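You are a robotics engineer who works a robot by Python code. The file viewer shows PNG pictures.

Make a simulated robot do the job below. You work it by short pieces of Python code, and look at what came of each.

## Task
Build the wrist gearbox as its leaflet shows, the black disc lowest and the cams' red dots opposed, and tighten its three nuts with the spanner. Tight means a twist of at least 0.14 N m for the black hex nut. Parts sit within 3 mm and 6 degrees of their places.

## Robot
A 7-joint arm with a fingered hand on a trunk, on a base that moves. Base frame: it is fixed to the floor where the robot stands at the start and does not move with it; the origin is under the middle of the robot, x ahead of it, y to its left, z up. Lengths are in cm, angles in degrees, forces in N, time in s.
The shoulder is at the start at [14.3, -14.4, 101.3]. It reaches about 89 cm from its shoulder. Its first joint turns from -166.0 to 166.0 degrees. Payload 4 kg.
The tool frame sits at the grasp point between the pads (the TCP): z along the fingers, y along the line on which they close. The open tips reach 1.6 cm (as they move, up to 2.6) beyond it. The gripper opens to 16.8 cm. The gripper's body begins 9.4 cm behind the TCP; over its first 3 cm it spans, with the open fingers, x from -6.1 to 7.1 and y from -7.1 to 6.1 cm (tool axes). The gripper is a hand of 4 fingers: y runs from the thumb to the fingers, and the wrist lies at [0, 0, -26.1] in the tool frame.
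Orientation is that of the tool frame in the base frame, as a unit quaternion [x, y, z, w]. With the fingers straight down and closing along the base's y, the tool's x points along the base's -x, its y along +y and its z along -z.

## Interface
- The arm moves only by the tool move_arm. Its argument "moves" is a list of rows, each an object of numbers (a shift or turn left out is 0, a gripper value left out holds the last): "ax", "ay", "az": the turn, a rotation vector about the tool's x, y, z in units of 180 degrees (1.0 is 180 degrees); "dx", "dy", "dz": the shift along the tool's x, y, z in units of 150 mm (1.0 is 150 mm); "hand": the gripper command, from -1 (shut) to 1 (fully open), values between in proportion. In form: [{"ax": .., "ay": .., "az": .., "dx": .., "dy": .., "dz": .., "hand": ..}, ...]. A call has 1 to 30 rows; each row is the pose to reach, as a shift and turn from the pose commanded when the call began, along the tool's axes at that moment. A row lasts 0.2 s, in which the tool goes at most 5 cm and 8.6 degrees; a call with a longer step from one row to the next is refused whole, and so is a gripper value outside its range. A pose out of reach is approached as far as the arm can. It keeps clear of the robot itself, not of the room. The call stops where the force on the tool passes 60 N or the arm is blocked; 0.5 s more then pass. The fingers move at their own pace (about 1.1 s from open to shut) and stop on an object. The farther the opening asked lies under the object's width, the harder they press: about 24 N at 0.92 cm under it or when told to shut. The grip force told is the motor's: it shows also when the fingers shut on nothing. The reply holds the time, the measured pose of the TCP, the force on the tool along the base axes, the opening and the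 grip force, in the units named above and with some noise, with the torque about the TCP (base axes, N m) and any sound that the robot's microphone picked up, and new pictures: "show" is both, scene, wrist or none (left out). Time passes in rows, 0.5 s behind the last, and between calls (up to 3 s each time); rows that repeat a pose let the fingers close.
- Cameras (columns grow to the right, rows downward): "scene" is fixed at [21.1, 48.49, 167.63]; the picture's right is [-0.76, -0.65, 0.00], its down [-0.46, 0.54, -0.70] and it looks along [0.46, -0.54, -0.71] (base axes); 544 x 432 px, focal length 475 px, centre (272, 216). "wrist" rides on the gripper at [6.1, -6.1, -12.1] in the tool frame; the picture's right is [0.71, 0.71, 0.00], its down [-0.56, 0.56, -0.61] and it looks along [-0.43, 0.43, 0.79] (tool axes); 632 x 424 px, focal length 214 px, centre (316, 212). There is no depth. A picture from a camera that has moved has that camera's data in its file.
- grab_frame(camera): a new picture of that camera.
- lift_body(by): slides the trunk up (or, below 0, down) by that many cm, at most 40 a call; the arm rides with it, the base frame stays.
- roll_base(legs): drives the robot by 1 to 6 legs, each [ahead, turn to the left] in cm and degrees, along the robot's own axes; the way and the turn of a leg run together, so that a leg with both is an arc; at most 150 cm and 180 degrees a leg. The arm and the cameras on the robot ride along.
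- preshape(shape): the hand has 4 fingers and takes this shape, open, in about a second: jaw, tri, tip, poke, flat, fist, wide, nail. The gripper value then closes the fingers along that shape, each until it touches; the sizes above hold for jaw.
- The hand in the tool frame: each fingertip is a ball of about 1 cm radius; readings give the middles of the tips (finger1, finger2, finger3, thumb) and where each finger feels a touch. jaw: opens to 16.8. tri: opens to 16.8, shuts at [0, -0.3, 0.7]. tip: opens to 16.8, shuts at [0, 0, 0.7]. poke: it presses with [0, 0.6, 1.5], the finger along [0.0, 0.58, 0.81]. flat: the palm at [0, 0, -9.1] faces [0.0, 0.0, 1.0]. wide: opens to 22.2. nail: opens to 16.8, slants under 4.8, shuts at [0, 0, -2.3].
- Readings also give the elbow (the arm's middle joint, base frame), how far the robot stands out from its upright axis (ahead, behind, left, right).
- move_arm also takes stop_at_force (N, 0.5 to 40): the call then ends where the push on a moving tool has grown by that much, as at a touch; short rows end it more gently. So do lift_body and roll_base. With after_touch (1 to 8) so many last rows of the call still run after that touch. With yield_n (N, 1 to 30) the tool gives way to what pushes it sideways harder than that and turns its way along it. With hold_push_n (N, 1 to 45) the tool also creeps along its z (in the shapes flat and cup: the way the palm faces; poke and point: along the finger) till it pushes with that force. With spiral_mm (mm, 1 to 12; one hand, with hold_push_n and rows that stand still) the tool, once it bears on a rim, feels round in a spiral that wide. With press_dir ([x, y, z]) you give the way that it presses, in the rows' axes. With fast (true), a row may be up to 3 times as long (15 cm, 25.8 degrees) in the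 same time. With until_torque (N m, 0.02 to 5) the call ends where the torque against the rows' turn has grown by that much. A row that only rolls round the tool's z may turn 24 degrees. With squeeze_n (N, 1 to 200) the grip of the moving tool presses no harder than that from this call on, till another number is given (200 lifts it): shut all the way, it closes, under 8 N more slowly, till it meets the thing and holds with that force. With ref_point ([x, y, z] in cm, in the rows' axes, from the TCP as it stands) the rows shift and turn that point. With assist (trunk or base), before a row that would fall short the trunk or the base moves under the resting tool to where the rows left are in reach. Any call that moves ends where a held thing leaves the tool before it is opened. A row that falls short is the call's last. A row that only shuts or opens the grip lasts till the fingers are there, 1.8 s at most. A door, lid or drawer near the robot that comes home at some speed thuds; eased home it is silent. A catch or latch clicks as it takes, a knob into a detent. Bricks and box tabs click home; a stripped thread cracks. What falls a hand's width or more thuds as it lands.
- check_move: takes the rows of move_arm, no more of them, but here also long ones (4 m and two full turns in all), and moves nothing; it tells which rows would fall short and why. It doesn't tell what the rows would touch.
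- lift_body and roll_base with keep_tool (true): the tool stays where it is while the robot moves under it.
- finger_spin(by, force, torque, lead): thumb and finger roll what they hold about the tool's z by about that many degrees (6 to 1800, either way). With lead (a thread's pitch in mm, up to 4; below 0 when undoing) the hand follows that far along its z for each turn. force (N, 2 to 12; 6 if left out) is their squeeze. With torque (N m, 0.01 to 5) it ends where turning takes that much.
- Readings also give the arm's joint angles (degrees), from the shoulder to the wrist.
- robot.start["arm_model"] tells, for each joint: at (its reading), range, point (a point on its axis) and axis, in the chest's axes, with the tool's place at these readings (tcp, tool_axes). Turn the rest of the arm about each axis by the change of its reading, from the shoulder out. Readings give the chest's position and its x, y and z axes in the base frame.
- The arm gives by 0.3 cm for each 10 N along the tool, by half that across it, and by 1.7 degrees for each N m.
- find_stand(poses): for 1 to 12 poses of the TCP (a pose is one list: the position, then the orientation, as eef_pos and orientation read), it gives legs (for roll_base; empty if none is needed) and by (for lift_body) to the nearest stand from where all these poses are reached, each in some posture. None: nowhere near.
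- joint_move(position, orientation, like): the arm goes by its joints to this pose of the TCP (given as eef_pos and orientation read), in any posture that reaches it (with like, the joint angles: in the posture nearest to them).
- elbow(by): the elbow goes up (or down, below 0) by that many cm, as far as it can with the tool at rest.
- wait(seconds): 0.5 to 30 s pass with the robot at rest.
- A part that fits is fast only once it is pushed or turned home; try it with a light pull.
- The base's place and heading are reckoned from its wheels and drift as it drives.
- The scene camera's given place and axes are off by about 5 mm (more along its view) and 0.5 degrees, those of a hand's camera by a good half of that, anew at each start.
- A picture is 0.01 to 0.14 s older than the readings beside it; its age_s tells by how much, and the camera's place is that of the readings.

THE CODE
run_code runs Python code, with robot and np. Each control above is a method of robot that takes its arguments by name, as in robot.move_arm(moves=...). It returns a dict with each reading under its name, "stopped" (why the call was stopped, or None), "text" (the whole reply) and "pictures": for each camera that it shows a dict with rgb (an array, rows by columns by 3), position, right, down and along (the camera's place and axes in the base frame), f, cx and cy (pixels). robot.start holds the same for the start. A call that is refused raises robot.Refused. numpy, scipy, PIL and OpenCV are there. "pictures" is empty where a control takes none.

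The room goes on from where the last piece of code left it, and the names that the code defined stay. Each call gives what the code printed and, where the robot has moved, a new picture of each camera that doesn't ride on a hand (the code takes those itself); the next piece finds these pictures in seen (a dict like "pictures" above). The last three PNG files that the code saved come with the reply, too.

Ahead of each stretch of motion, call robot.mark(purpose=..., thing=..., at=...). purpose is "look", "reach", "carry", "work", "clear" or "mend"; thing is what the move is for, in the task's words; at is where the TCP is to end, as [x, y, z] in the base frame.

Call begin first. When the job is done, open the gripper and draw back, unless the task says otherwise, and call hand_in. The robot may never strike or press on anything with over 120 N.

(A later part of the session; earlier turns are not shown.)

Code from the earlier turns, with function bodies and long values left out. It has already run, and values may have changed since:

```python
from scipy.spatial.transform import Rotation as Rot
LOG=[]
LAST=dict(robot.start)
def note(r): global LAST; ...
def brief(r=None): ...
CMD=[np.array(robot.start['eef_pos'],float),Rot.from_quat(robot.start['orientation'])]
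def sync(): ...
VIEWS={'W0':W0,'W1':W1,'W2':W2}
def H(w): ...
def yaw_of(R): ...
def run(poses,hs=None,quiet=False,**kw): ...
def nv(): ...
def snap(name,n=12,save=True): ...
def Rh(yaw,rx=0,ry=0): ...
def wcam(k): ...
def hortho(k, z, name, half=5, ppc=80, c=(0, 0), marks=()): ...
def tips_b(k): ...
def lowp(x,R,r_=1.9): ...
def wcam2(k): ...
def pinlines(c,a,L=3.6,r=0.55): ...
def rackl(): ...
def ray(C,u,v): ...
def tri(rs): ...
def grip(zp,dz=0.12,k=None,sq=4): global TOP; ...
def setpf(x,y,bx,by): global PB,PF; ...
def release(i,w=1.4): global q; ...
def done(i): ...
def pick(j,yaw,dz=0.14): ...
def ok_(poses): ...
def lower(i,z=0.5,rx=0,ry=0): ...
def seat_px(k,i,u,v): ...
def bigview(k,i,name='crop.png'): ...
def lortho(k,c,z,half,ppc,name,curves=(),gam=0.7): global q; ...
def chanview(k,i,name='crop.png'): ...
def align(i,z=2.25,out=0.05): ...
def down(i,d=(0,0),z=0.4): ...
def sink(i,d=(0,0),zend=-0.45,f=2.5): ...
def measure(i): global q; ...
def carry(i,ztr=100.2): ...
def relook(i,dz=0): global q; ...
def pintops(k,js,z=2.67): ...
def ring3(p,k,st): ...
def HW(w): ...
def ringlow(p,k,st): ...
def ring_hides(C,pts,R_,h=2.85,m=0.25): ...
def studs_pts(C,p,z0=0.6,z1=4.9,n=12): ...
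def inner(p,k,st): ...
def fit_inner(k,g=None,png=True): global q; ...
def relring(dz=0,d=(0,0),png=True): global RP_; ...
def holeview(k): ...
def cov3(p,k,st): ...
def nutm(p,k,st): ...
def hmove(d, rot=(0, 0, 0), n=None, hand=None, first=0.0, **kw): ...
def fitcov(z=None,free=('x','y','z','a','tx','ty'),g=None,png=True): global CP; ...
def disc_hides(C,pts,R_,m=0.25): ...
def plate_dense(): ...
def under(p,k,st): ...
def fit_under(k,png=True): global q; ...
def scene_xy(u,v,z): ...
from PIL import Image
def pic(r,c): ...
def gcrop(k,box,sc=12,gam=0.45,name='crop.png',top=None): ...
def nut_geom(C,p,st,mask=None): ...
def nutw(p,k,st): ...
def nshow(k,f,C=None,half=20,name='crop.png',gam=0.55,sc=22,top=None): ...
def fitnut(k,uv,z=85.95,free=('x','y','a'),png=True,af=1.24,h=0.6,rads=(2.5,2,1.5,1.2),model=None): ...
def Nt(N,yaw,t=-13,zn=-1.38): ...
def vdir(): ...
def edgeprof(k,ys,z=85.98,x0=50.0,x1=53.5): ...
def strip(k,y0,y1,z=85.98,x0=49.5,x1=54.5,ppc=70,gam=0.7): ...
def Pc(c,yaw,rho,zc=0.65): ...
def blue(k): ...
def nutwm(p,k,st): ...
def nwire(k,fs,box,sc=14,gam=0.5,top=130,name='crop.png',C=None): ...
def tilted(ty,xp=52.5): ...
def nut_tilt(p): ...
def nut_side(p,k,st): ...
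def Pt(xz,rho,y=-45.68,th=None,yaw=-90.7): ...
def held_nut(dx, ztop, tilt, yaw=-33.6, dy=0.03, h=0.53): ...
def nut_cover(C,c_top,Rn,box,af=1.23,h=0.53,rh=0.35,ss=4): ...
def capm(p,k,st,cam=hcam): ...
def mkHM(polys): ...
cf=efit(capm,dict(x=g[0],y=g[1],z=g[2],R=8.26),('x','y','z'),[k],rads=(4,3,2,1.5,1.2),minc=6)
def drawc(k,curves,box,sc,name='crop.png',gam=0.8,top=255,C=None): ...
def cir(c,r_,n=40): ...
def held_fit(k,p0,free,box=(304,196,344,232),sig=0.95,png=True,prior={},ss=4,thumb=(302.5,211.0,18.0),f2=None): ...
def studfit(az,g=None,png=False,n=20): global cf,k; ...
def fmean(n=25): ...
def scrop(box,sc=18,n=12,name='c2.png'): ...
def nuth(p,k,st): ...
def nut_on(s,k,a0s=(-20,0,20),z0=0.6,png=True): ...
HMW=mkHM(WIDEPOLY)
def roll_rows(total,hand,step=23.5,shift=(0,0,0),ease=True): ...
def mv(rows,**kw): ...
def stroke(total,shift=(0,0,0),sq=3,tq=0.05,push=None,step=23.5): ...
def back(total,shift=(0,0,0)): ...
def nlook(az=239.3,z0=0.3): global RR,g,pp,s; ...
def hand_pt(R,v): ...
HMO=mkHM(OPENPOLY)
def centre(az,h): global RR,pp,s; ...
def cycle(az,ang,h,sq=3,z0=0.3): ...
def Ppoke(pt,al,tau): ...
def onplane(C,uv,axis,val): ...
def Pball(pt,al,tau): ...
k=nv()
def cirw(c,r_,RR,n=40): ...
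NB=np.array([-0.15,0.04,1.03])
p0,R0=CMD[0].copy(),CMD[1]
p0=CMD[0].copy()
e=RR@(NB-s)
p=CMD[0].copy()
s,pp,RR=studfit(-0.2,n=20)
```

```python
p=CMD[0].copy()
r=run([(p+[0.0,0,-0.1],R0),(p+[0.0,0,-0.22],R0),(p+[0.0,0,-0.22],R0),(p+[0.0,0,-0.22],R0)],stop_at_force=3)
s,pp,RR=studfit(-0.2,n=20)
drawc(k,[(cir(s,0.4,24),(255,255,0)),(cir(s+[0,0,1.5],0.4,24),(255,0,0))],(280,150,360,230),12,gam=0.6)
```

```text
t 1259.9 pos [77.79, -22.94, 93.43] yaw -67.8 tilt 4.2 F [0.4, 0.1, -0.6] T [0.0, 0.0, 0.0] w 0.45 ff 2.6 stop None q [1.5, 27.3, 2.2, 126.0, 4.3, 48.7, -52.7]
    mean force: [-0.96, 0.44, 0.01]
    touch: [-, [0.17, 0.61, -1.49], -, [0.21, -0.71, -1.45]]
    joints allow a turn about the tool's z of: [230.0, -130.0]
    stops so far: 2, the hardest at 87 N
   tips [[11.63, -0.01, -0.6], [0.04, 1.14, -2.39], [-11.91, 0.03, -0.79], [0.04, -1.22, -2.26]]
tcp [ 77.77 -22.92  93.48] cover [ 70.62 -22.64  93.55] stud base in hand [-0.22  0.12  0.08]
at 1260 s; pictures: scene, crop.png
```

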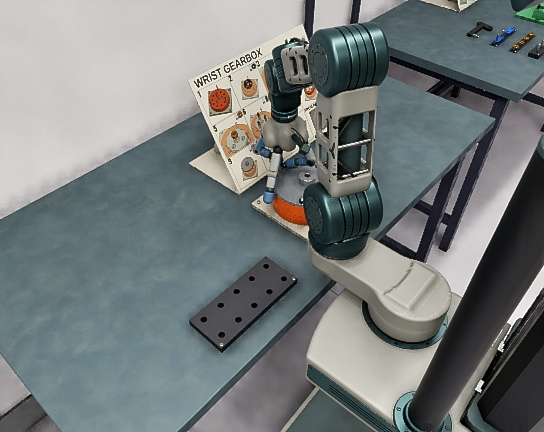

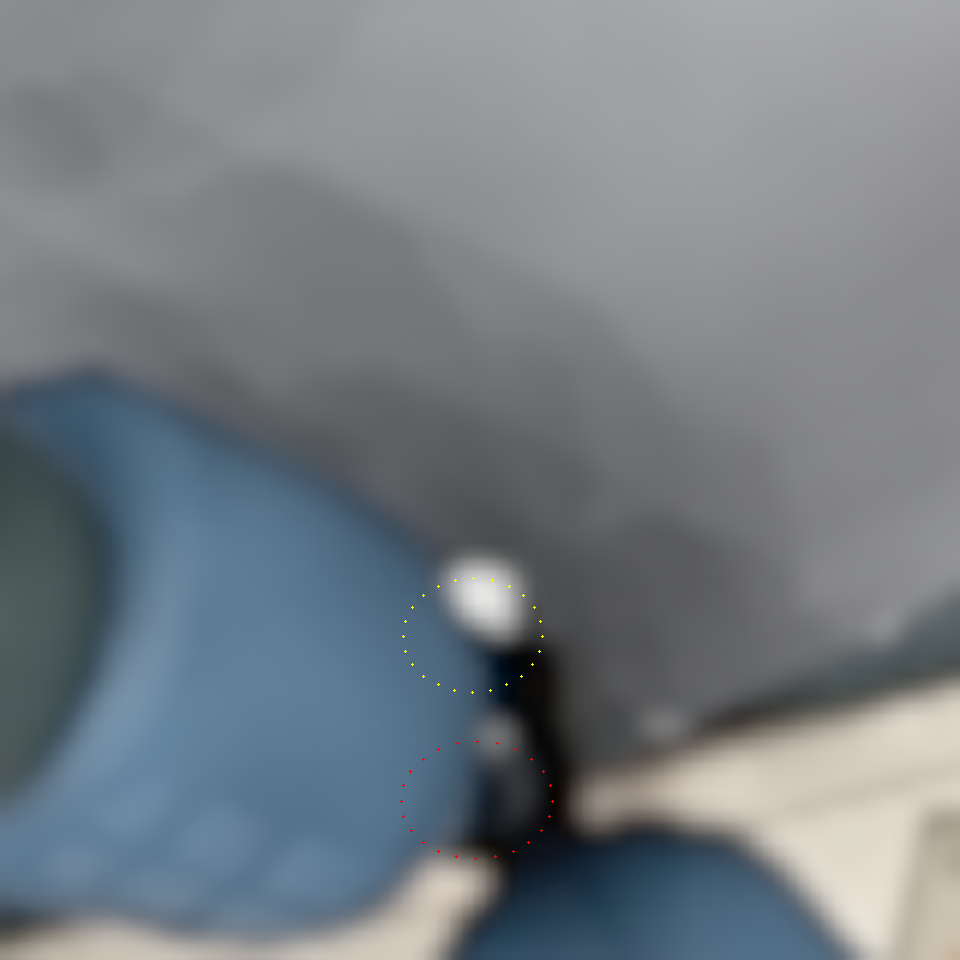

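```python
idx=[i for i in range(1,len(LOG)) if LOG[i].get('shape')=='wide' and LOG[i-1].get('shape')=='nail']
print(idx,len(LOG))
for i in idx[-1:]:
    for j in range(i-5,i+8):
        r=LOG[j]; print(j,r['t'],r.get('shape'),r['eef_pos'],'yaw %.0f'%yaw_of(Rot.from_quat(r['orientation'])),'w',r['grip_width'],r['ft_force'],r['fingertips'][1],r['fingertips'][3])
```

```text
[577, 633] 678
628 1141.6 nail [67.11, -16.27, 94.76] yaw -160 w 0.47 [-0.4, 0.7, 0.3] [-0.05, 1.18, -2.41] [-0.02, -1.16, -2.29]
629 1142.5 nail [67.22, -16.44, 94.19] yaw -160 w 0.47 [0.6, 0.8, -0.3] [-0.03, 1.22, -2.32] [-0.03, -1.13, -2.41]
630 1143.7 nail [67.19, -16.45, 93.87] yaw -160 w 0.42 [-0.2, -0.8, -0.2] [-0.03, 1.22, -2.32] [0.06, -1.11, -2.25]
631 1145.0 nail [67.09, -16.36, 93.32] yaw -159 w 0.47 [0.7, 3.1, 2.0] [0.05, 1.02, -2.38] [-0.02, -1.24, -2.24]
632 1147.9 nail [67.07, -16.5, 97.86] yaw -160 w 11.67 [0.2, -0.2, -0.7] [0.0, 6.76, 0.64] [0.01, -6.82, 0.75]
633 1148.8 wide [67.08, -16.49, 97.85] yaw -160 w 22.11 [-0.5, -0.1, 0.4] [-0.05, 11.99, -1.02] [0.03, -12.09, -1.01]
634 1154.5 wide [66.82, -16.6, 95.61] yaw -160 w 2.92 [0.3, -0.4, -0.3] [-0.02, 2.4, 0.69] [0.04, -2.36, 0.66]
635 1156.7 wide [66.82, -16.45, 95.65] yaw -160 w 1.18 [0.7, -0.8, 2.3] [-0.03, 1.36, 0.52] [0.0, -1.47, 0.59]
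636 1158.4 wide [66.81, -16.43, 95.68] yaw 70 w 1.16 [0.7, 0.3, 1.7] [0.03, 1.3, 0.67] [0.0, -1.47, 0.59]
637 1159.7 wide [66.81, -16.44, 95.64] yaw 70 w 2.79 [0.2, -0.1, -0.1] [0.03, 2.42, 0.74] [-0.02, -2.4, 0.71]
638 1163.2 wide [66.84, -16.39, 95.64] yaw 25 w 2.91 [0.1, 0.0, -0.1] [0.03, 2.42, 0.74] [-0.02, -2.4, 0.71]
639 1164.6 wide [66.93, -16.42, 95.53] yaw 25 w 0.7 [-0.7, -3.1, 2.4] [0.03, 1.38, 0.74] [0.0, -1.26, 0.77]
640 1168.0 wide [66.94, -16.44, 95.52] yaw 70 w 0.66 [1.6, -2.4, 1.7] [-0.04, 1.54, 0.61] [-0.04, -1.23, 0.78]
at 1260 s; pictures: none, as the robot has not moved
```

```python
L_=[(r['grip_width'],r['fingertips'][1],r['fingertips'][3]) for r in LOG if r.get('shape')=='nail' and r['finger_force']<1.0]
L_.sort(key=lambda a:a[0]); last=-1
for w,a,b in L_:
    if w-last>0.25: print(w,a,b); last=w
import linecache
src=[]
for fn in list(linecache.cache.keys()):
    try:
        t=''.join(linecache.cache[fn][2])
    except Exception: continue
    if "preshape" in t and "wide" in t and len(t)<3000: src.append((fn,t))
print(len(src))
for fn,t in src[-2:]: print(fn); print(t)
```

```text
1.35 [-0.07, 1.61, -2.45] [-0.05, -1.59, -2.44]
2.0 [-0.05, 1.87, -2.26] [-0.01, -1.87, -2.39]
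2.39 [0.01, 2.19, -2.31] [0.07, -2.27, -2.29]
3.51 [-0.04, 2.73, -2.29] [0.05, -2.88, -2.31]
3.98 [0.05, 2.92, -2.44] [0.02, -2.91, -2.32]
5.94 [-0.08, 3.99, -0.66] [0.0, -3.66, -1.41]
11.67 [0.0, 6.76, 0.64] [0.01, -6.82, 0.75]
16.6 [0.0, 9.19, 0.64] [0.04, -9.15, 0.73]
4
code659

robot.mark(purpose='reach', thing='black hex nut', at=[66.9,-16.42,95.5])
p0=CMD[0].copy()
poses=[(p0+np.array(d),Rh(200,0,t)) for d,t in (([0,0.05,0],7),([0,0.05,0.3],7),([-0.05,0.02,1.3],6),([-0.15,-0.02,2.7],3),([-0.22,-0.05,3.9],0.5),([-0.22,-0.05,4.5],0))]
r=run(poses,hs=[H(2.5),H(3.2),H(4),H(6),H(9),H(12)],squeeze_n=200)
r=robot.preshape(shape='wide'); note(r)
k=nv(); snap(k,n=30,save=False); P=VIEWS[k]
Image.fromarray(np.uint8(P['rgb'].clip(0,255))).resize((1264,848),Image.LANCZOS).save('w.png')
gcrop(k,(292,150,342,200),18,0.8)

code690
L_=[(r['grip_width'],r['fingertips'][1],r['fingertips'][3]) for r in LOG if r.get('shape')=='nail' and r['finger_force']<1.0]
L_.sort(key=lambda a:a[0]); last=-1
for w,a,b in L_:
    if w-last>0.25: print(w,a,b); last=w
import linecache
src=[]
for fn in list(linecache.cache.keys()):
    try:
        t=''.join(linecache.cache[fn][2])
    except Exception: continue
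    if "preshape" in t and "wide" in t and len(t)<3000: src.append((fn,t))
print(len(src))
for fn,t in src[-2:]: print(fn); print(t)
at 1260 s; pictures: none, as the robot has not moved
```

```python
robot.mark(purpose='reach', thing='black hex nut', at=[77.8,-22.8,95.5])
p0=CMD[0].copy()
poses=[(p0+np.array(d),Rh(y,0,t)) for d,y,t in (([0,0,0],-68,-4),([0,0,0.3],-68,-4),([0,0.02,1.3],-67,-3.5),([0,0.05,2.7],-62,-2),([0,0.1,3.9],-55,-0.5),([0,0.1,4.4],-49,0),([0,0.1,4.5],-46,0))]
r=run(poses,hs=[H(2.5),H(3.2),H(4),H(6),H(9),H(12),H(12)],squeeze_n=200)
k=nv(); snap(k,n=20,save=False); P=VIEWS[k]
Image.fromarray(np.uint8(P['rgb'].clip(0,255))).resize((1264,848),Image.LANCZOS).save('w.png')
gcrop(k,(292,150,342,200),18,0.8)
```

```text
t 1262.4 pos [77.9, -22.94, 97.96] yaw -46.1 tilt 0.2 F [0.3, -0.2, -0.5] T [0.01, 0.02, -0.01] w 11.96 ff 0.0 stop None q [5.0, 25.5, -0.6, 119.1, 0.0, 61.3, -72.7]
    joints allow a turn about the tool's z of: [250.0, -110.0]
    stops so far: 2, the hardest at 87 N
   tips [[12.38, -0.02, -1.31], [-0.03, 6.9, 0.54], [-12.36, 0.04, -1.23], [0.06, -6.89, 0.69]]
at 1262 s; pictures: scene, w.png, crop.png
```

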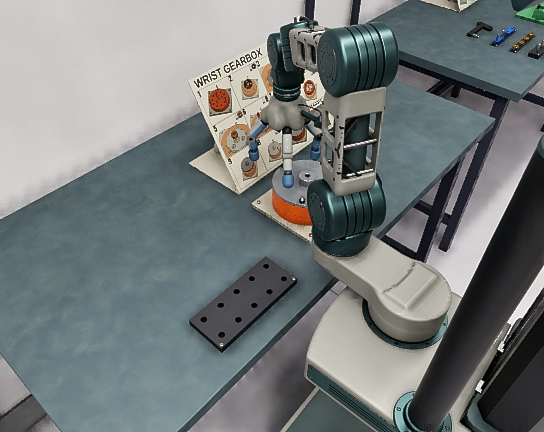

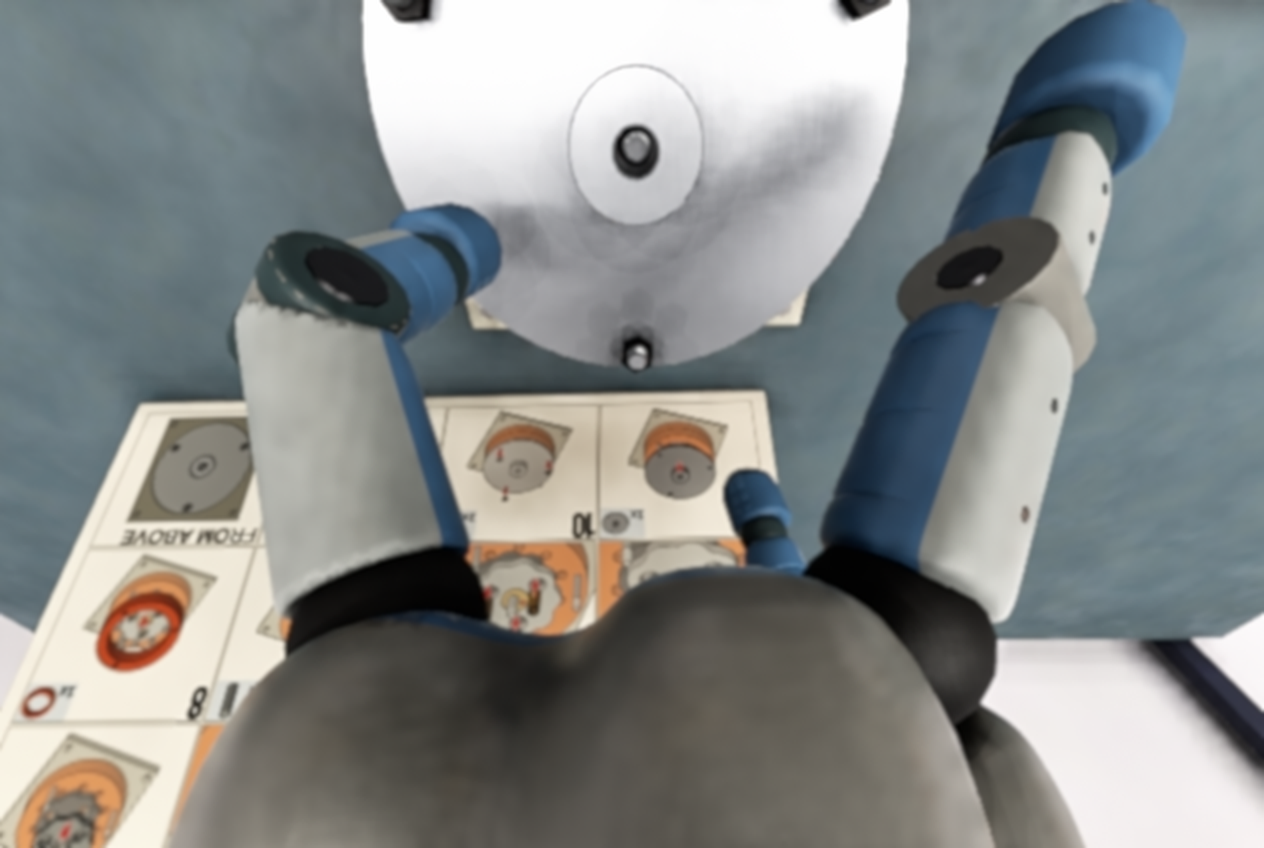

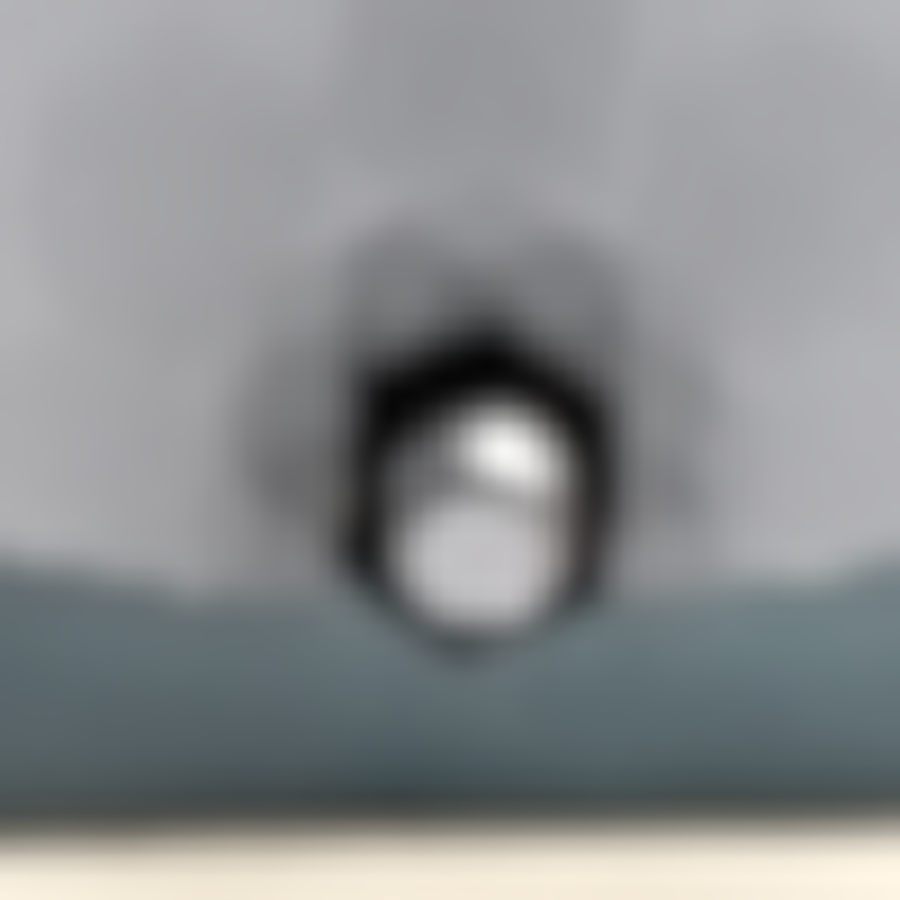

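```python
r=robot.preshape(shape='wide'); note(r); print(r['stopped'],r['fingertips'])
HM=HMO
s,pp,RR=studfit(-0.2,n=20); g=nut_on(s,k,a0s=(0,20),png=False)
p0,R0=CMD[0].copy(),CMD[1]; d=RR@(s+[0,0,2.1]); print(d, p0+d)
y0=yaw_of(R0)
ss=(0,0,0,0.04,0.12,0.3,0.55,0.8,0.95,1); ys=(0,0,4,14,28,43,57,66,71,71)
poses=[(p0+d*[min(1,2*s_),min(1,2*s_),s_],Rh(y0+y_)) for s_,y_ in zip(ss,ys)]
print(ok_(poses))
```

```text
None [[12.26, 0.0, -1.07], [-0.06, 12.0, -1.01], [-12.26, 0.0, -1.14], [0.0, -12.07, -1.08]]
tcp [ 77.86 -22.89  97.92] cover [ 70.65 -22.67  93.52] stud base in hand [-0.17  0.1  -4.4 ]
a=-19.846(1.801) | n [28] rms 0.28
  height 0.39  side off 0.01  a -19.8
a=40.081(1.815) | n [28] rms 0.28
  height 0.39  side off 0.01  a 40.1
[-0.05  0.19 -2.3 ] [ 77.84 -22.66  95.83]
True
at 1263 s; pictures: scene
```

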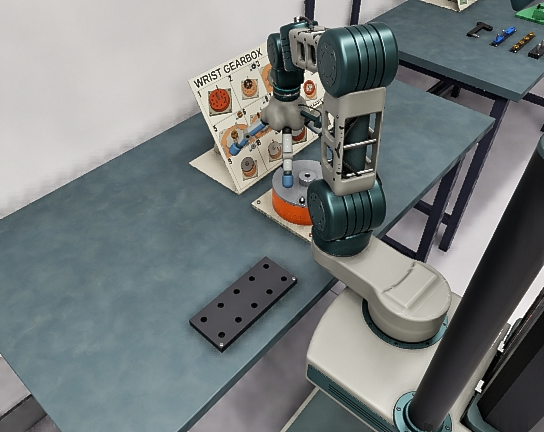

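```python
r=run(poses,hs=[HW(2.9)]*len(poses)); HM=HMW
d=centre(-0.2,2.0); print(d)
robot.mark(purpose='work', thing='black hex nut', at=[77.8,-22.75,95.5])
r=stroke(315,shift=d*0.7,tq=0.08,sq=3)
r=mv([dict(hand=HW(2.9))],squeeze_n=200); sync()
nlook(-0.2,z0=0.4)
```

```text
Traceback (most recent call last):
  File "code694", line 1, in <module>
    r=run(poses,hs=[HW(2.9)]*len(poses)); HM=HMW
  File "code117", line 5, in run
    r=note(robot.move_arm(moves=mkrows(poses,hs),**kw))
           ~~~~~~~~~~~~~~^^^^^^^^^^^^^^^^^^^^^^^^^^^^^
Refused: row 6 steps farther than a row can; nothing moved
at 1263 s; pictures: scene
```

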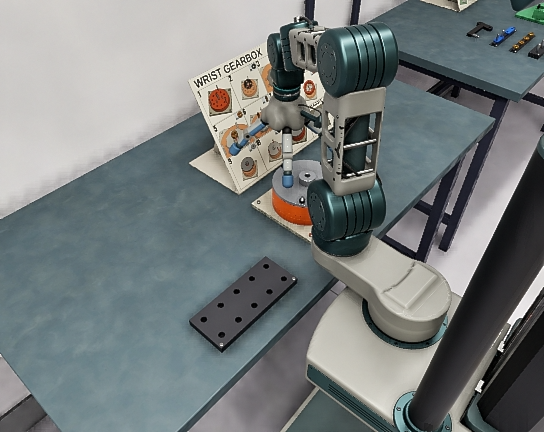

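```python
ss=(0,0,0,0.04,0.12,0.3,0.55,0.8,0.95,1); ys=(0,3,11.3,19.6,27.9,36.2,44.5,52.8,61.1,68)
poses=[(p0+d*[min(1,2*s_),min(1,2*s_),s_],Rh(y0+y_)) for s_,y_ in zip(ss,ys)]
r=run(poses,hs=[HW(2.9)]*len(poses)); HM=HMW
d=centre(-0.2,2.0); print(d)
robot.mark(purpose='work', thing='black hex nut', at=[77.8,-22.75,95.5])
r=stroke(312,shift=d*0.7,tq=0.08,sq=3)
r=mv([dict(hand=HW(2.9))],squeeze_n=200); sync()
nlook(-0.2,z0=0.4)
```

```text
t 1268.6 pos [77.74, -22.67, 95.71] yaw 22.1 tilt 0.2 F [1.0, -0.5, -0.2] T [-0.01, -0.01, 0.04] w 2.93 ff 0.0 stop None q [15.2, 9.2, -0.5, 123.9, 0.4, 56.7, -135.0]
    joints allow a turn about the tool's z of: [320.0, -40.0]
    stops so far: 2, the hardest at 87 N
   tips [[2.45, 0.0, 0.71], [-0.02, 2.4, 0.64], [-2.45, -0.01, 0.67], [-0.05, -2.42, 0.69]]
tcp [ 77.86 -22.68  95.69] cover [ 70.58 -22.63  93.45] stud base in hand [-0.08  0.06 -2.24]
[-0.06  0.01 -0.24]
grip z 95.63 w 0.9 ff 2.9 F [0.0, 0.8, -0.3] tips [[1.51, 0.05, 0.68], [0.0, 1.28, 0.69], [-1.2, 0.03, 0.72], [0.01, -1.43, 0.69]] touch [[0.94, 0.01, 0.74], [0.28, 0.75, 0.77], [-0.49, 0.03, 0.85], [0.23, -0.82, 0.8]]
turned: yaw 70 z [77.59, -22.74, 95.64] w 0.82 F [-3.0, -0.5, 0.2] T [0.02, 0.04, 0.0] j7 162.7 touch [[0.88, 0.03, 0.81], [0.06, 0.63, 0.84], [-0.62, 0.01, 0.92], [-0.01, -0.71, 0.83]] None
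tcp [ 77.76 -22.55  95.61] cover [ 70.46 -22.56  93.59] stud base in hand [-0.08  0.1  -2.02]
a=-5.950(1.685) | n [27] rms 0.29
  height 0.40  side off 0.07  a -5.9
a=-5.960(1.685) | n [27] rms 0.29
  height 0.40  side off 0.07  a -6.0
at 1275 s; pictures: scene, crop.png
```

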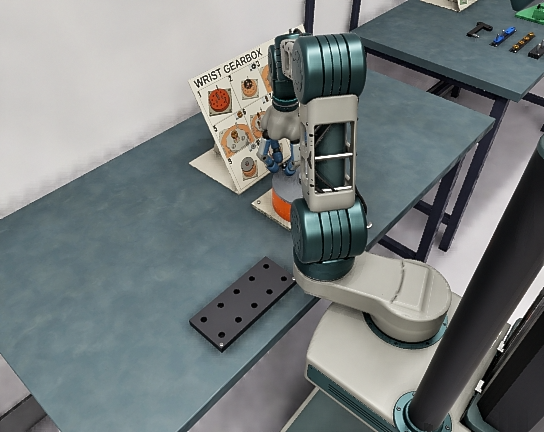

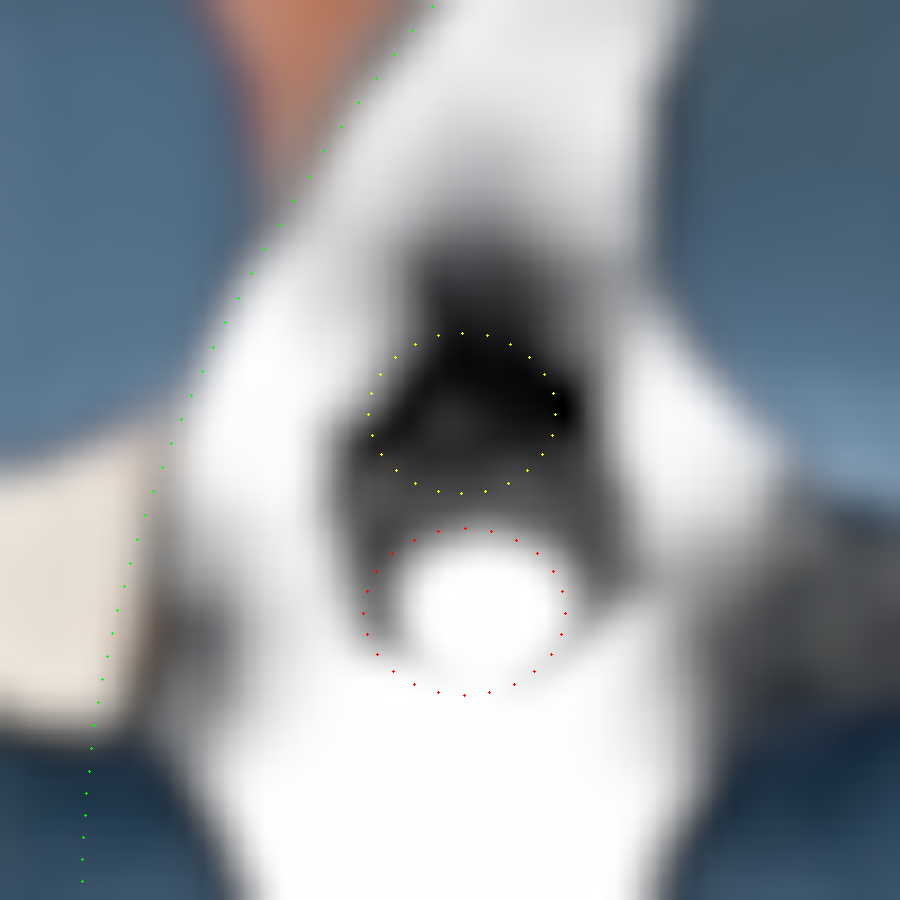

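```python
for h,z0 in ((1.95,0.3),(1.9,0.2)):
    if cycle(-0.2,315,h,3,z0): break
```

```text
tcp [ 77.74 -22.61  95.54] cover [ 70.51 -22.52  93.52] stud base in hand [-0.02  0.08 -2.02]
grip z 95.6 w 1.06 ff 3.1 F [1.3, 0.6, 1.5] tips [[1.72, 0.02, 0.66], [-0.04, 1.5, 0.62], [-1.07, 0.0, 0.76], [-0.05, -1.78, 0.74]] touch [None, None, [-0.56, 0.15, 1.1], None]
turned: yaw 70 z [77.57, -22.69, 95.53] w 0.94 F [-0.9, 0.8, 2.6] T [0.01, 0.01, 0.02] j7 162.3 touch [[0.79, -0.06, 0.82], [0.15, 0.71, 0.91], [-0.55, -0.06, 0.92], [0.07, -0.74, 0.9]] None
tcp [ 77.75 -22.77  95.56] cover [ 70.5  -22.66  93.6 ] stud base in hand [ 0.06  0.1  -1.97]
a=-22.879(1.714) | n [27] rms 0.29
  height 0.32  side off 0.08  a -22.9
a=32.352(2.009) | n [27] rms 0.32
  height 0.40  side off 0.10  a 32.4
tcp [ 77.84 -22.59  95.41] cover [ 70.55 -22.57  93.42] stud base in hand [-0.11  0.04 -1.98]
grip z 95.4 w 0.94 ff 3.1 F [0.0, -1.1, 2.7] tips [[1.61, 0.06, 0.63], [0.03, 1.46, 0.74], [-1.31, -0.01, 0.7], [-0.04, -1.46, 0.72]] touch [[0.94, -0.17, 0.79], [0.03, 0.68, 0.97], [-0.49, 0.08, 0.78], [0.12, -0.81, 0.87]]
turned: yaw 69 z [77.62, -22.53, 95.57] w 1.03 F [-0.5, 1.9, 2.5] T [0.06, 0.04, -0.01] j7 162.8 touch [[0.76, 0.03, 0.89], [0.11, 0.95, 1.19], [-0.78, 0.0, 1.17], [0.16, -0.69, 0.94]] None
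tcp [ 77.71 -22.66  95.58] cover [ 70.5  -22.6   93.61] stud base in hand [ 0.01  0.05 -1.97]
a=-30.726(2.039) | n [25] rms 0.27
  height 0.28  side off 0.10  a -30.7
a=26.738(2.159) | n [25] rms 0.26
  height 0.30  side off 0.10  a 26.7
at 1294 s; pictures: scene, crop.png
```

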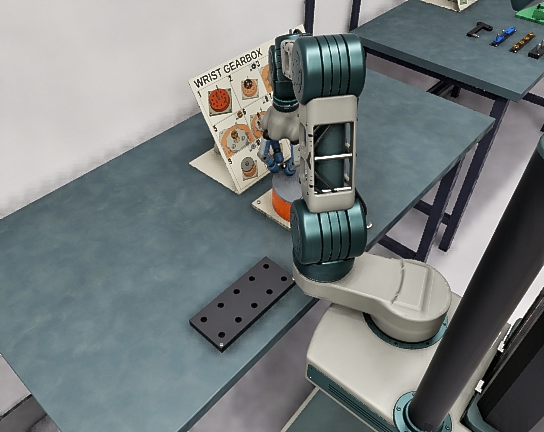

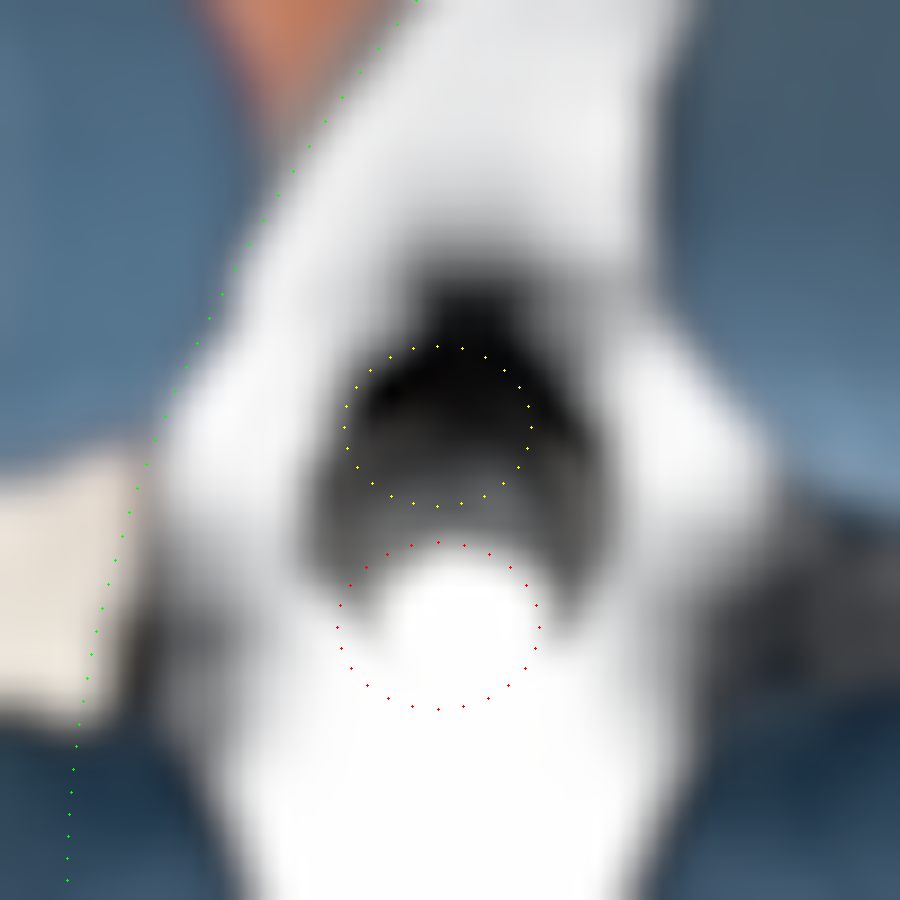

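```python
for h,z0 in ((1.86,0.12),(1.85,0.03)):
    if cycle(-0.2,315,h,3.5,z0): break
```

```text
tcp [ 77.39 -23.06  95.4 ] cover [ 70.54 -22.56  93.43] stud base in hand [ 0.47  0.3  -1.98]
grip z 95.37 w 2.19 ff 0.1 F [-1.1, 1.0, 3.1] tips [[1.7, -0.02, 0.69], [0.01, 1.61, 0.65], [-1.41, -0.02, 0.74], [-0.02, -2.42, 0.61]] touch [[1.51, -0.17, 1.53], [-0.33, 1.61, 1.83], None, None]
turned: yaw -65 z [78.68, -22.4, 95.63] w 1.9 F [2.2, -1.1, 2.5] T [-0.04, -0.07, 0.07] j7 -52.2 touch [None, None, [-1.04, -0.42, 1.58], [-0.01, -1.81, 0.92]] stopped in row 6: the torque grew by the amount asked; the commanded pose is now the measured one
tcp [ 78.59 -22.26  95.55] cover [ 70.6  -22.67  93.52] stud base in hand [ 0.02 -0.96 -2.01]
a=8.906(4.143) | n [18] rms 0.37
  height 0.33  side off 0.05  a 8.9
a=9.268(4.233) | n [18] rms 0.36
  height 0.31  side off 0.05  a 9.3
at 1302 s; pictures: scene, crop.png
```

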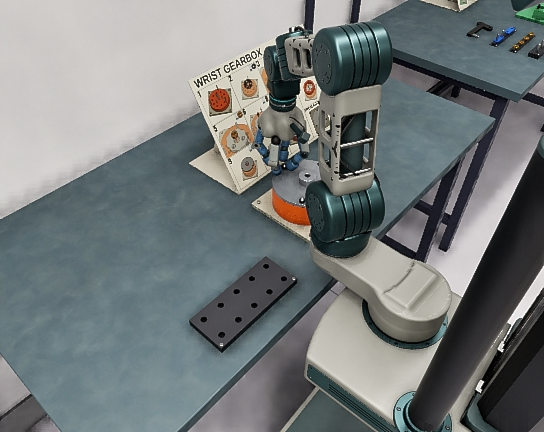

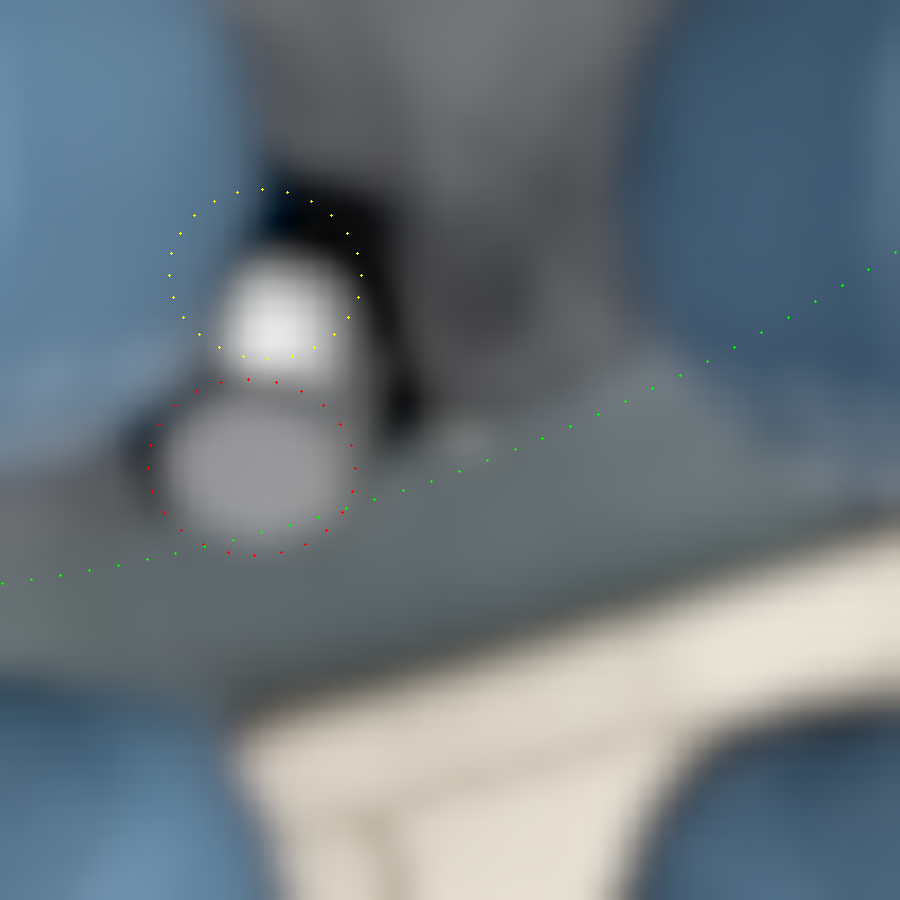

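```python
for r_ in LOG[-5:]: print(r_['t'],r_['eef_pos'],'yaw %.0f'%yaw_of(Rot.from_quat(r_['orientation'])),r_['ft_force'],r_['joint angles'],r_.get('touch'),r_['stopped'])
d=centre(-0.2,1.95); print(d)
robot.mark(purpose='mend', thing='black hex nut', at=[77.75,-22.65,95.5])
p0=CMD[0].copy(); y0=yaw_of(CMD[1])
poses=[(p0+[0,0,0.1]+d*[s_,s_,0],Rh(y0)) for s_ in (0.3,0.8,1.0)]
r=run(poses,hs=[HW(2.9)]*3)
nlook(-0.2,z0=0.2)
```

```text
1294.4 [77.62, -22.55, 95.56] yaw 69 [0.1, 0.4, 0.3] [-19.5, 59.1, 10.9, 110.5, 0.0, 58.8, 162.8] None None
1297.8 [77.39, -23.07, 95.41] yaw 24 [0.4, -0.5, 0.3] [18.0, 5.6, -1.0, 125.0, 0.0, 55.8, -136.3] None None
1298.9 [77.74, -22.38, 95.37] yaw 25 [-1.1, 1.0, 3.1] [17.4, 5.3, -0.4, 124.3, 0.2, 56.4, -136.1] [[1.51, -0.17, 1.53], [-0.33, 1.61, 1.83], None, None] None
1300.7 [78.68, -22.4, 95.63] yaw -65 [2.2, -1.1, 2.5] [3.6, 26.2, 1.8, 121.7, -0.6, 55.2, -52.2] [None, None, [-1.04, -0.42, 1.58], [-0.01, -1.81, 0.92]] stopped in row 6: the torque grew by the amount asked; the commanded pose is now the measured one
1302.0 [78.56, -22.35, 95.5] yaw -65 [-0.8, -1.1, 0.0] [3.6, 26.2, 1.7, 121.7, -0.4, 55.3, -52.3] [None, None, None, [-0.01, -1.68, 0.93]] None
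tcp [ 78.59 -22.26  95.55] cover [ 70.6  -22.67  93.52] stud base in hand [ 0.02 -0.97 -2.01]
[-0.88 -0.46 -0.08]
t 1303.0 pos [77.67, -22.64, 95.53] yaw -66.0 tilt 0.1 F [-0.9, 0.5, -0.1] T [-0.02, 0.0, 0.0] w 2.87 ff 0.1 stop None q [4.2, 26.3, 1.7, 121.8, 0.1, 56.7, -53.0]
    joints allow a turn about the tool's z of: [230.0, -130.0]
    stops so far: 2, the hardest at 87 N
   tips [[2.32, 0.09, 0.63], [0.0, 2.45, 0.69], [-2.49, -0.03, 0.69], [-0.02, -2.29, 0.65]]
tcp [ 77.75 -22.65  95.52] cover [ 70.64 -22.72  93.52] stud base in hand [ 0.11  0.02 -2.  ]
a=-4.379(1.962) | n [28] rms 0.32
  height 0.22  side off 0.02  a -4.4
a=-3.924(1.934) | n [27] rms 0.30
  height 0.20  side off 0.03  a -3.9
at 1303 s; pictures: scene, crop.png
```

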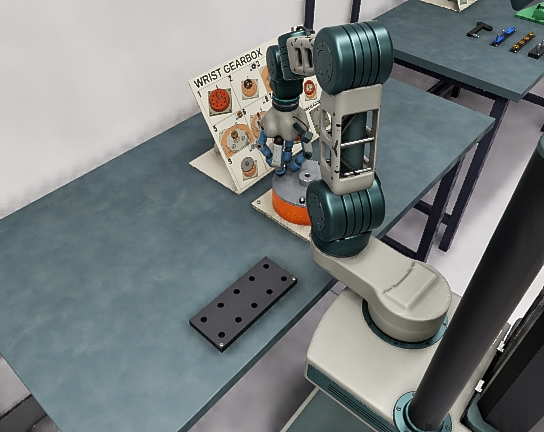

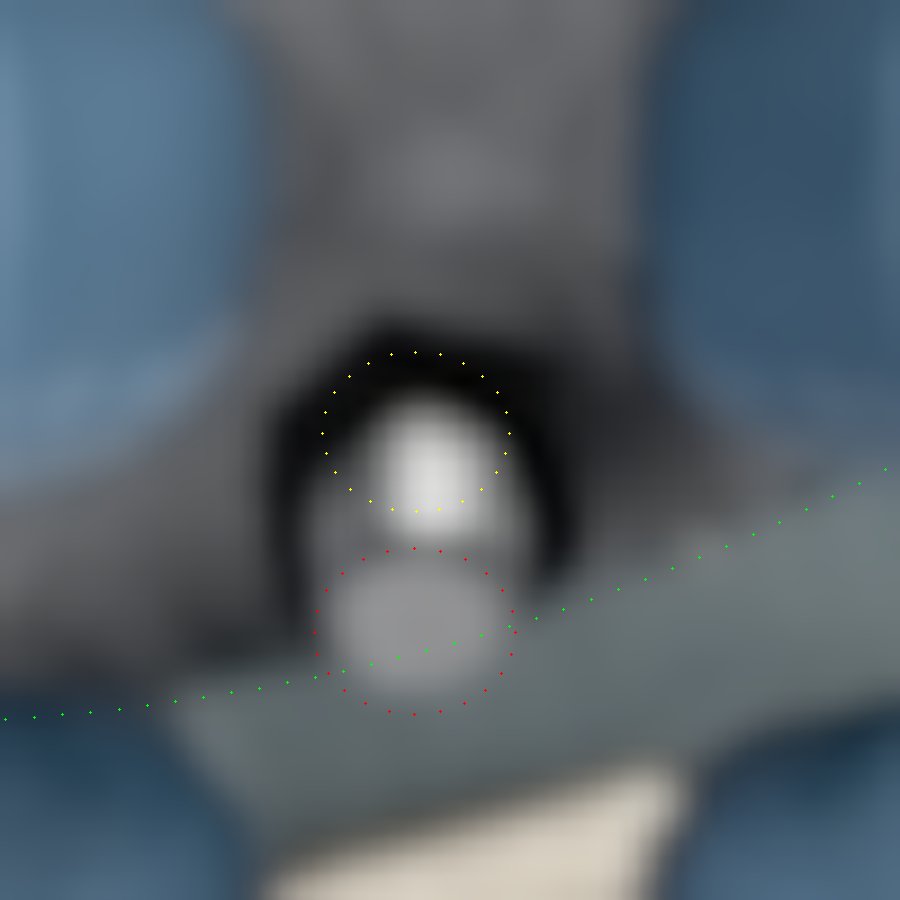

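```python
robot.mark(purpose='work', thing='black hex nut', at=[77.8,-22.7,95.45])
d=centre(-0.2,1.92); d=np.where(np.abs(d)>0.06,d*0.7,0); print(d)
r=stroke(215,shift=d,tq=0.08,sq=3.5)
r=mv([dict(hand=HW(2.9))],squeeze_n=200); sync(); nlook(-0.2,z0=0.12)
r=back(270); brief(r)
d=centre(-0.2,1.88); print(d)
```

```text
tcp [ 77.75 -22.65  95.52] cover [ 70.64 -22.72  93.52] stud base in hand [ 0.11  0.02 -2.  ]
[ 0.   -0.1  -0.06]
grip z 95.67 w 0.65 ff 3.4 F [-0.1, -0.3, 3.6] tips [[1.24, 0.06, 0.73], [0.0, 1.19, 0.64], [-1.03, 0.07, 0.62], [-0.04, -1.03, 0.61]] touch [[0.79, -0.02, 0.94], [-0.03, 0.61, 0.91], [-0.57, 0.16, 0.97], [-0.05, -0.57, 1.03]]
turned: yaw 79 z [77.66, -22.64, 95.67] w 0.59 F [-1.4, 1.7, 2.6] T [0.0, 0.04, 0.02] j7 153.4 touch [[0.51, 0.0, 0.81], [0.02, 0.61, 0.92], [-0.36, 0.06, 0.69], [0.01, -0.46, 0.95]] None
tcp [ 77.7  -22.68  95.56] cover [ 70.43 -22.55  93.38] stud base in hand [ 0.07  0.11 -2.18]
a=-35.394(2.327) | n [25] rms 0.25
  height 0.27  side off 0.06  a -35.4
a=24.284(2.341) | n [25] rms 0.26
  height 0.27  side off 0.07  a 24.3
t 1312.3 pos [77.75, -22.78, 95.46] yaw -10.8 tilt 0.4 F [-0.2, -0.9, 0.6] T [0.0, -0.02, 0.0] w 2.8 ff 0.0 stop None q [13.9, 11.9, 0.2, 123.5, 0.0, 56.7, -103.3]
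    touch: [-, [-0.32, 2.53, 1.77], -, -]
    joints allow a turn about the tool's z of: [290.0, -80.0]
    stops so far: 2, the hardest at 87 N
tcp [ 77.82 -22.79  95.52] cover [ 70.67 -22.55  93.48] stud base in hand [-0.    0.21 -2.04]
[ 0.06  0.17 -0.16]
at 1312 s; pictures: scene, crop.png
```

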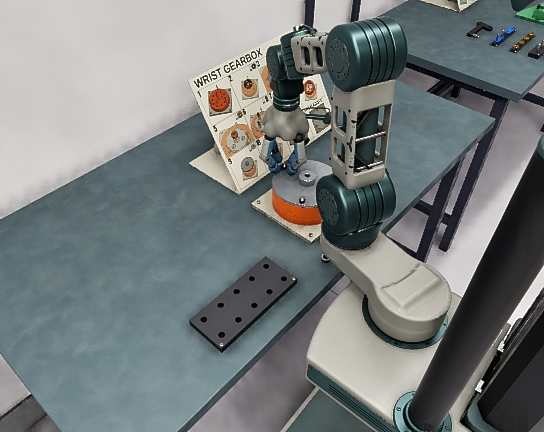

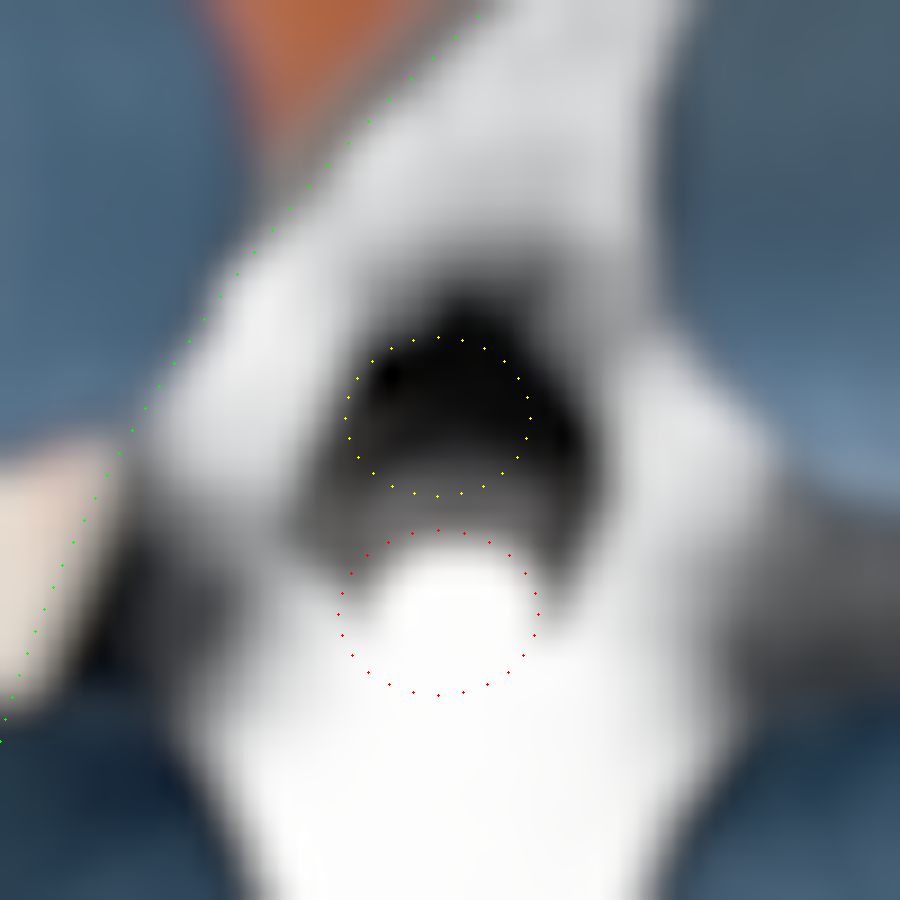

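```python
for j in list(range(635,658))+list(range(len(LOG)-22,len(LOG))):
    r_=LOG[j]
    if r_['finger_force']>1:
        t=np.array(r_['fingertips']); print(j,r_['t'],'z',r_['eef_pos'][2],'yaw %.0f'%yaw_of(Rot.from_quat(r_['orientation'])),'w',r_['grip_width'],'span x %.2f y %.2f'%(t[0,0]-t[2,0],t[1,1]-t[3,1]),'F',r_['ft_force'],[None if a is None else (round(float(np.hypot(a[0],a[1])),2),a[2]) for a in (r_.get('touch') or [])])
```

```text
635 1156.7 z 95.65 yaw -160 w 1.18 span x 2.87 y 2.83 F [0.7, -0.8, 2.3] [(0.82, 0.9), (0.62, 0.81), (0.7, 0.88), (0.75, 0.73)]
636 1158.4 z 95.68 yaw 70 w 1.16 span x 2.87 y 2.77 F [0.7, 0.3, 1.7] [(0.81, 0.95), (0.58, 0.9), (0.71, 0.84), (0.69, 0.87)]
639 1164.6 z 95.53 yaw 25 w 0.7 span x 3.05 y 2.64 F [-0.7, -3.1, 2.4] [(0.96, 1.07), (0.69, 0.79), (0.66, 0.85), (0.65, 0.93)]
640 1168.0 z 95.52 yaw 70 w 0.66 span x 2.88 y 2.77 F [1.6, -2.4, 1.7] [(1.05, 1.18), (0.68, 0.87), (0.63, 0.95), (0.61, 1.0)]
643 1174.1 z 95.55 yaw 25 w 1.18 span x 2.69 y 2.86 F [1.5, -1.2, 0.1] [(0.89, 0.77), (0.69, 0.87), (0.48, 0.83), (0.82, 0.89)]
644 1177.6 z 95.64 yaw 70 w 0.94 span x 2.84 y 2.69 F [-0.1, 0.4, 4.0] [(0.93, 0.99), (0.7, 1.05), (0.69, 1.05), (0.67, 0.97)]
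647 1183.9 z 95.52 yaw 25 w 1.02 span x 2.82 y 2.84 F [-0.1, -0.4, 2.6] [(1.03, 1.02), (0.59, 0.83), (0.51, 0.84), (0.81, 1.0)]
648 1187.3 z 95.49 yaw 70 w 0.99 span x 2.54 y 2.44 F [-1.7, -1.5, 4.2] [(0.97, 1.12), (0.52, 0.9), (0.62, 0.85), (0.82, 0.91)]
651 1193.3 z 95.59 yaw 25 w 0.91 span x 2.68 y 2.92 F [1.7, 0.5, 6.0] [(0.84, 1.07), (0.58, 1.15), (1.03, 1.5), None]
652 1196.8 z 95.57 yaw 70 w 0.84 span x 2.38 y 2.37 F [-1.4, -0.2, 5.2] [(0.9, 1.06), (0.64, 0.99), (0.47, 0.96), (0.75, 1.06)]
656 1206.2 z 95.58 yaw 70 w 0.91 span x 2.35 y 2.24 F [-1.7, 0.0, 7.1] [(0.64, 0.89), (0.44, 0.89), (0.33, 0.86), (0.62, 0.74)]
681 1270.0 z 95.63 yaw 22 w 0.9 span x 2.71 y 2.71 F [0.0, 0.8, -0.3] [(0.94, 0.74), (0.8, 0.77), (0.49, 0.85), (0.85, 0.8)]
682 1273.4 z 95.64 yaw 70 w 0.82 span x 2.28 y 2.37 F [-3.0, -0.5, 0.2] [(0.88, 0.81), (0.63, 0.84), (0.62, 0.92), (0.71, 0.83)]
685 1279.9 z 95.6 yaw 25 w 1.06 span x 2.79 y 3.28 F [1.3, 0.6, 1.5] [None, None, (0.58, 1.1), None]
686 1283.4 z 95.53 yaw 70 w 0.94 span x 2.15 y 2.68 F [-0.9, 0.8, 2.6] [(0.79, 0.82), (0.73, 0.91), (0.55, 0.92), (0.74, 0.9)]
689 1289.4 z 95.4 yaw 25 w 0.94 span x 2.92 y 2.92 F [0.0, -1.1, 2.7] [(0.96, 0.79), (0.68, 0.97), (0.5, 0.78), (0.82, 0.87)]
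690 1293.0 z 95.57 yaw 69 w 1.03 span x 2.85 y 2.92 F [-0.5, 1.9, 2.5] [(0.76, 0.89), (0.96, 1.19), (0.78, 1.17), (0.71, 0.94)]
694 1300.7 z 95.63 yaw -65 w 1.9 span x 2.66 y 3.18 F [2.2, -1.1, 2.5] [None, None, (1.12, 1.58), (1.81, 0.92)]
697 1304.6 z 95.67 yaw -66 w 0.65 span x 2.27 y 2.22 F [-0.1, -0.3, 3.6] [(0.79, 0.94), (0.61, 0.91), (0.59, 0.97), (0.57, 1.03)]
698 1307.4 z 95.67 yaw 79 w 0.59 span x 1.96 y 2.21 F [-1.4, 1.7, 2.6] [(0.51, 0.81), (0.61, 0.92), (0.36, 0.69), (0.46, 0.95)]
at 1312 s; pictures: none, as the robot has not moved
```

```python
kprev=[kk for kk in VIEWS][-3:]
r=stroke(270,shift=np.array([0.04,0.12,-0.06]),tq=0.08,sq=2.5)
r=mv([dict(hand=HW(2.9))],squeeze_n=200); sync(); nlook(-0.2,z0=0.1)
```

```text
grip z 95.63 w 0.66 ff 2.7 F [-1.2, 0.0, 1.8] tips [[1.38, -0.01, 0.63], [-0.09, 1.33, 0.62], [-1.4, 0.03, 0.68], [-0.01, -1.34, 0.68]] touch [[0.79, -0.06, 1.13], [0.07, 0.6, 1.06], [-0.64, -0.18, 1.06], [-0.14, -0.78, 1.13]]
turned: yaw 79 z [77.64, -22.81, 95.57] w 0.66 F [-1.7, -0.7, 4.6] T [0.01, 0.03, 0.04] j7 154.0 touch [[0.67, -0.12, 1.11], [-0.11, 0.52, 0.92], [-0.72, 0.02, 0.99], [0.08, -0.63, 0.95]] None
tcp [ 77.73 -22.84  95.58] cover [ 70.47 -22.68  93.49] stud base in hand [ 0.1   0.1  -2.09]
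a=-47.613(2.539) | n [24] rms 0.19
  height 0.13  side off 0.08  a -47.6
a=12.674(2.278) | n [25] rms 0.17
  height 0.17  side off 0.08  a 12.7
at 1318 s; pictures: scene, crop.png
```

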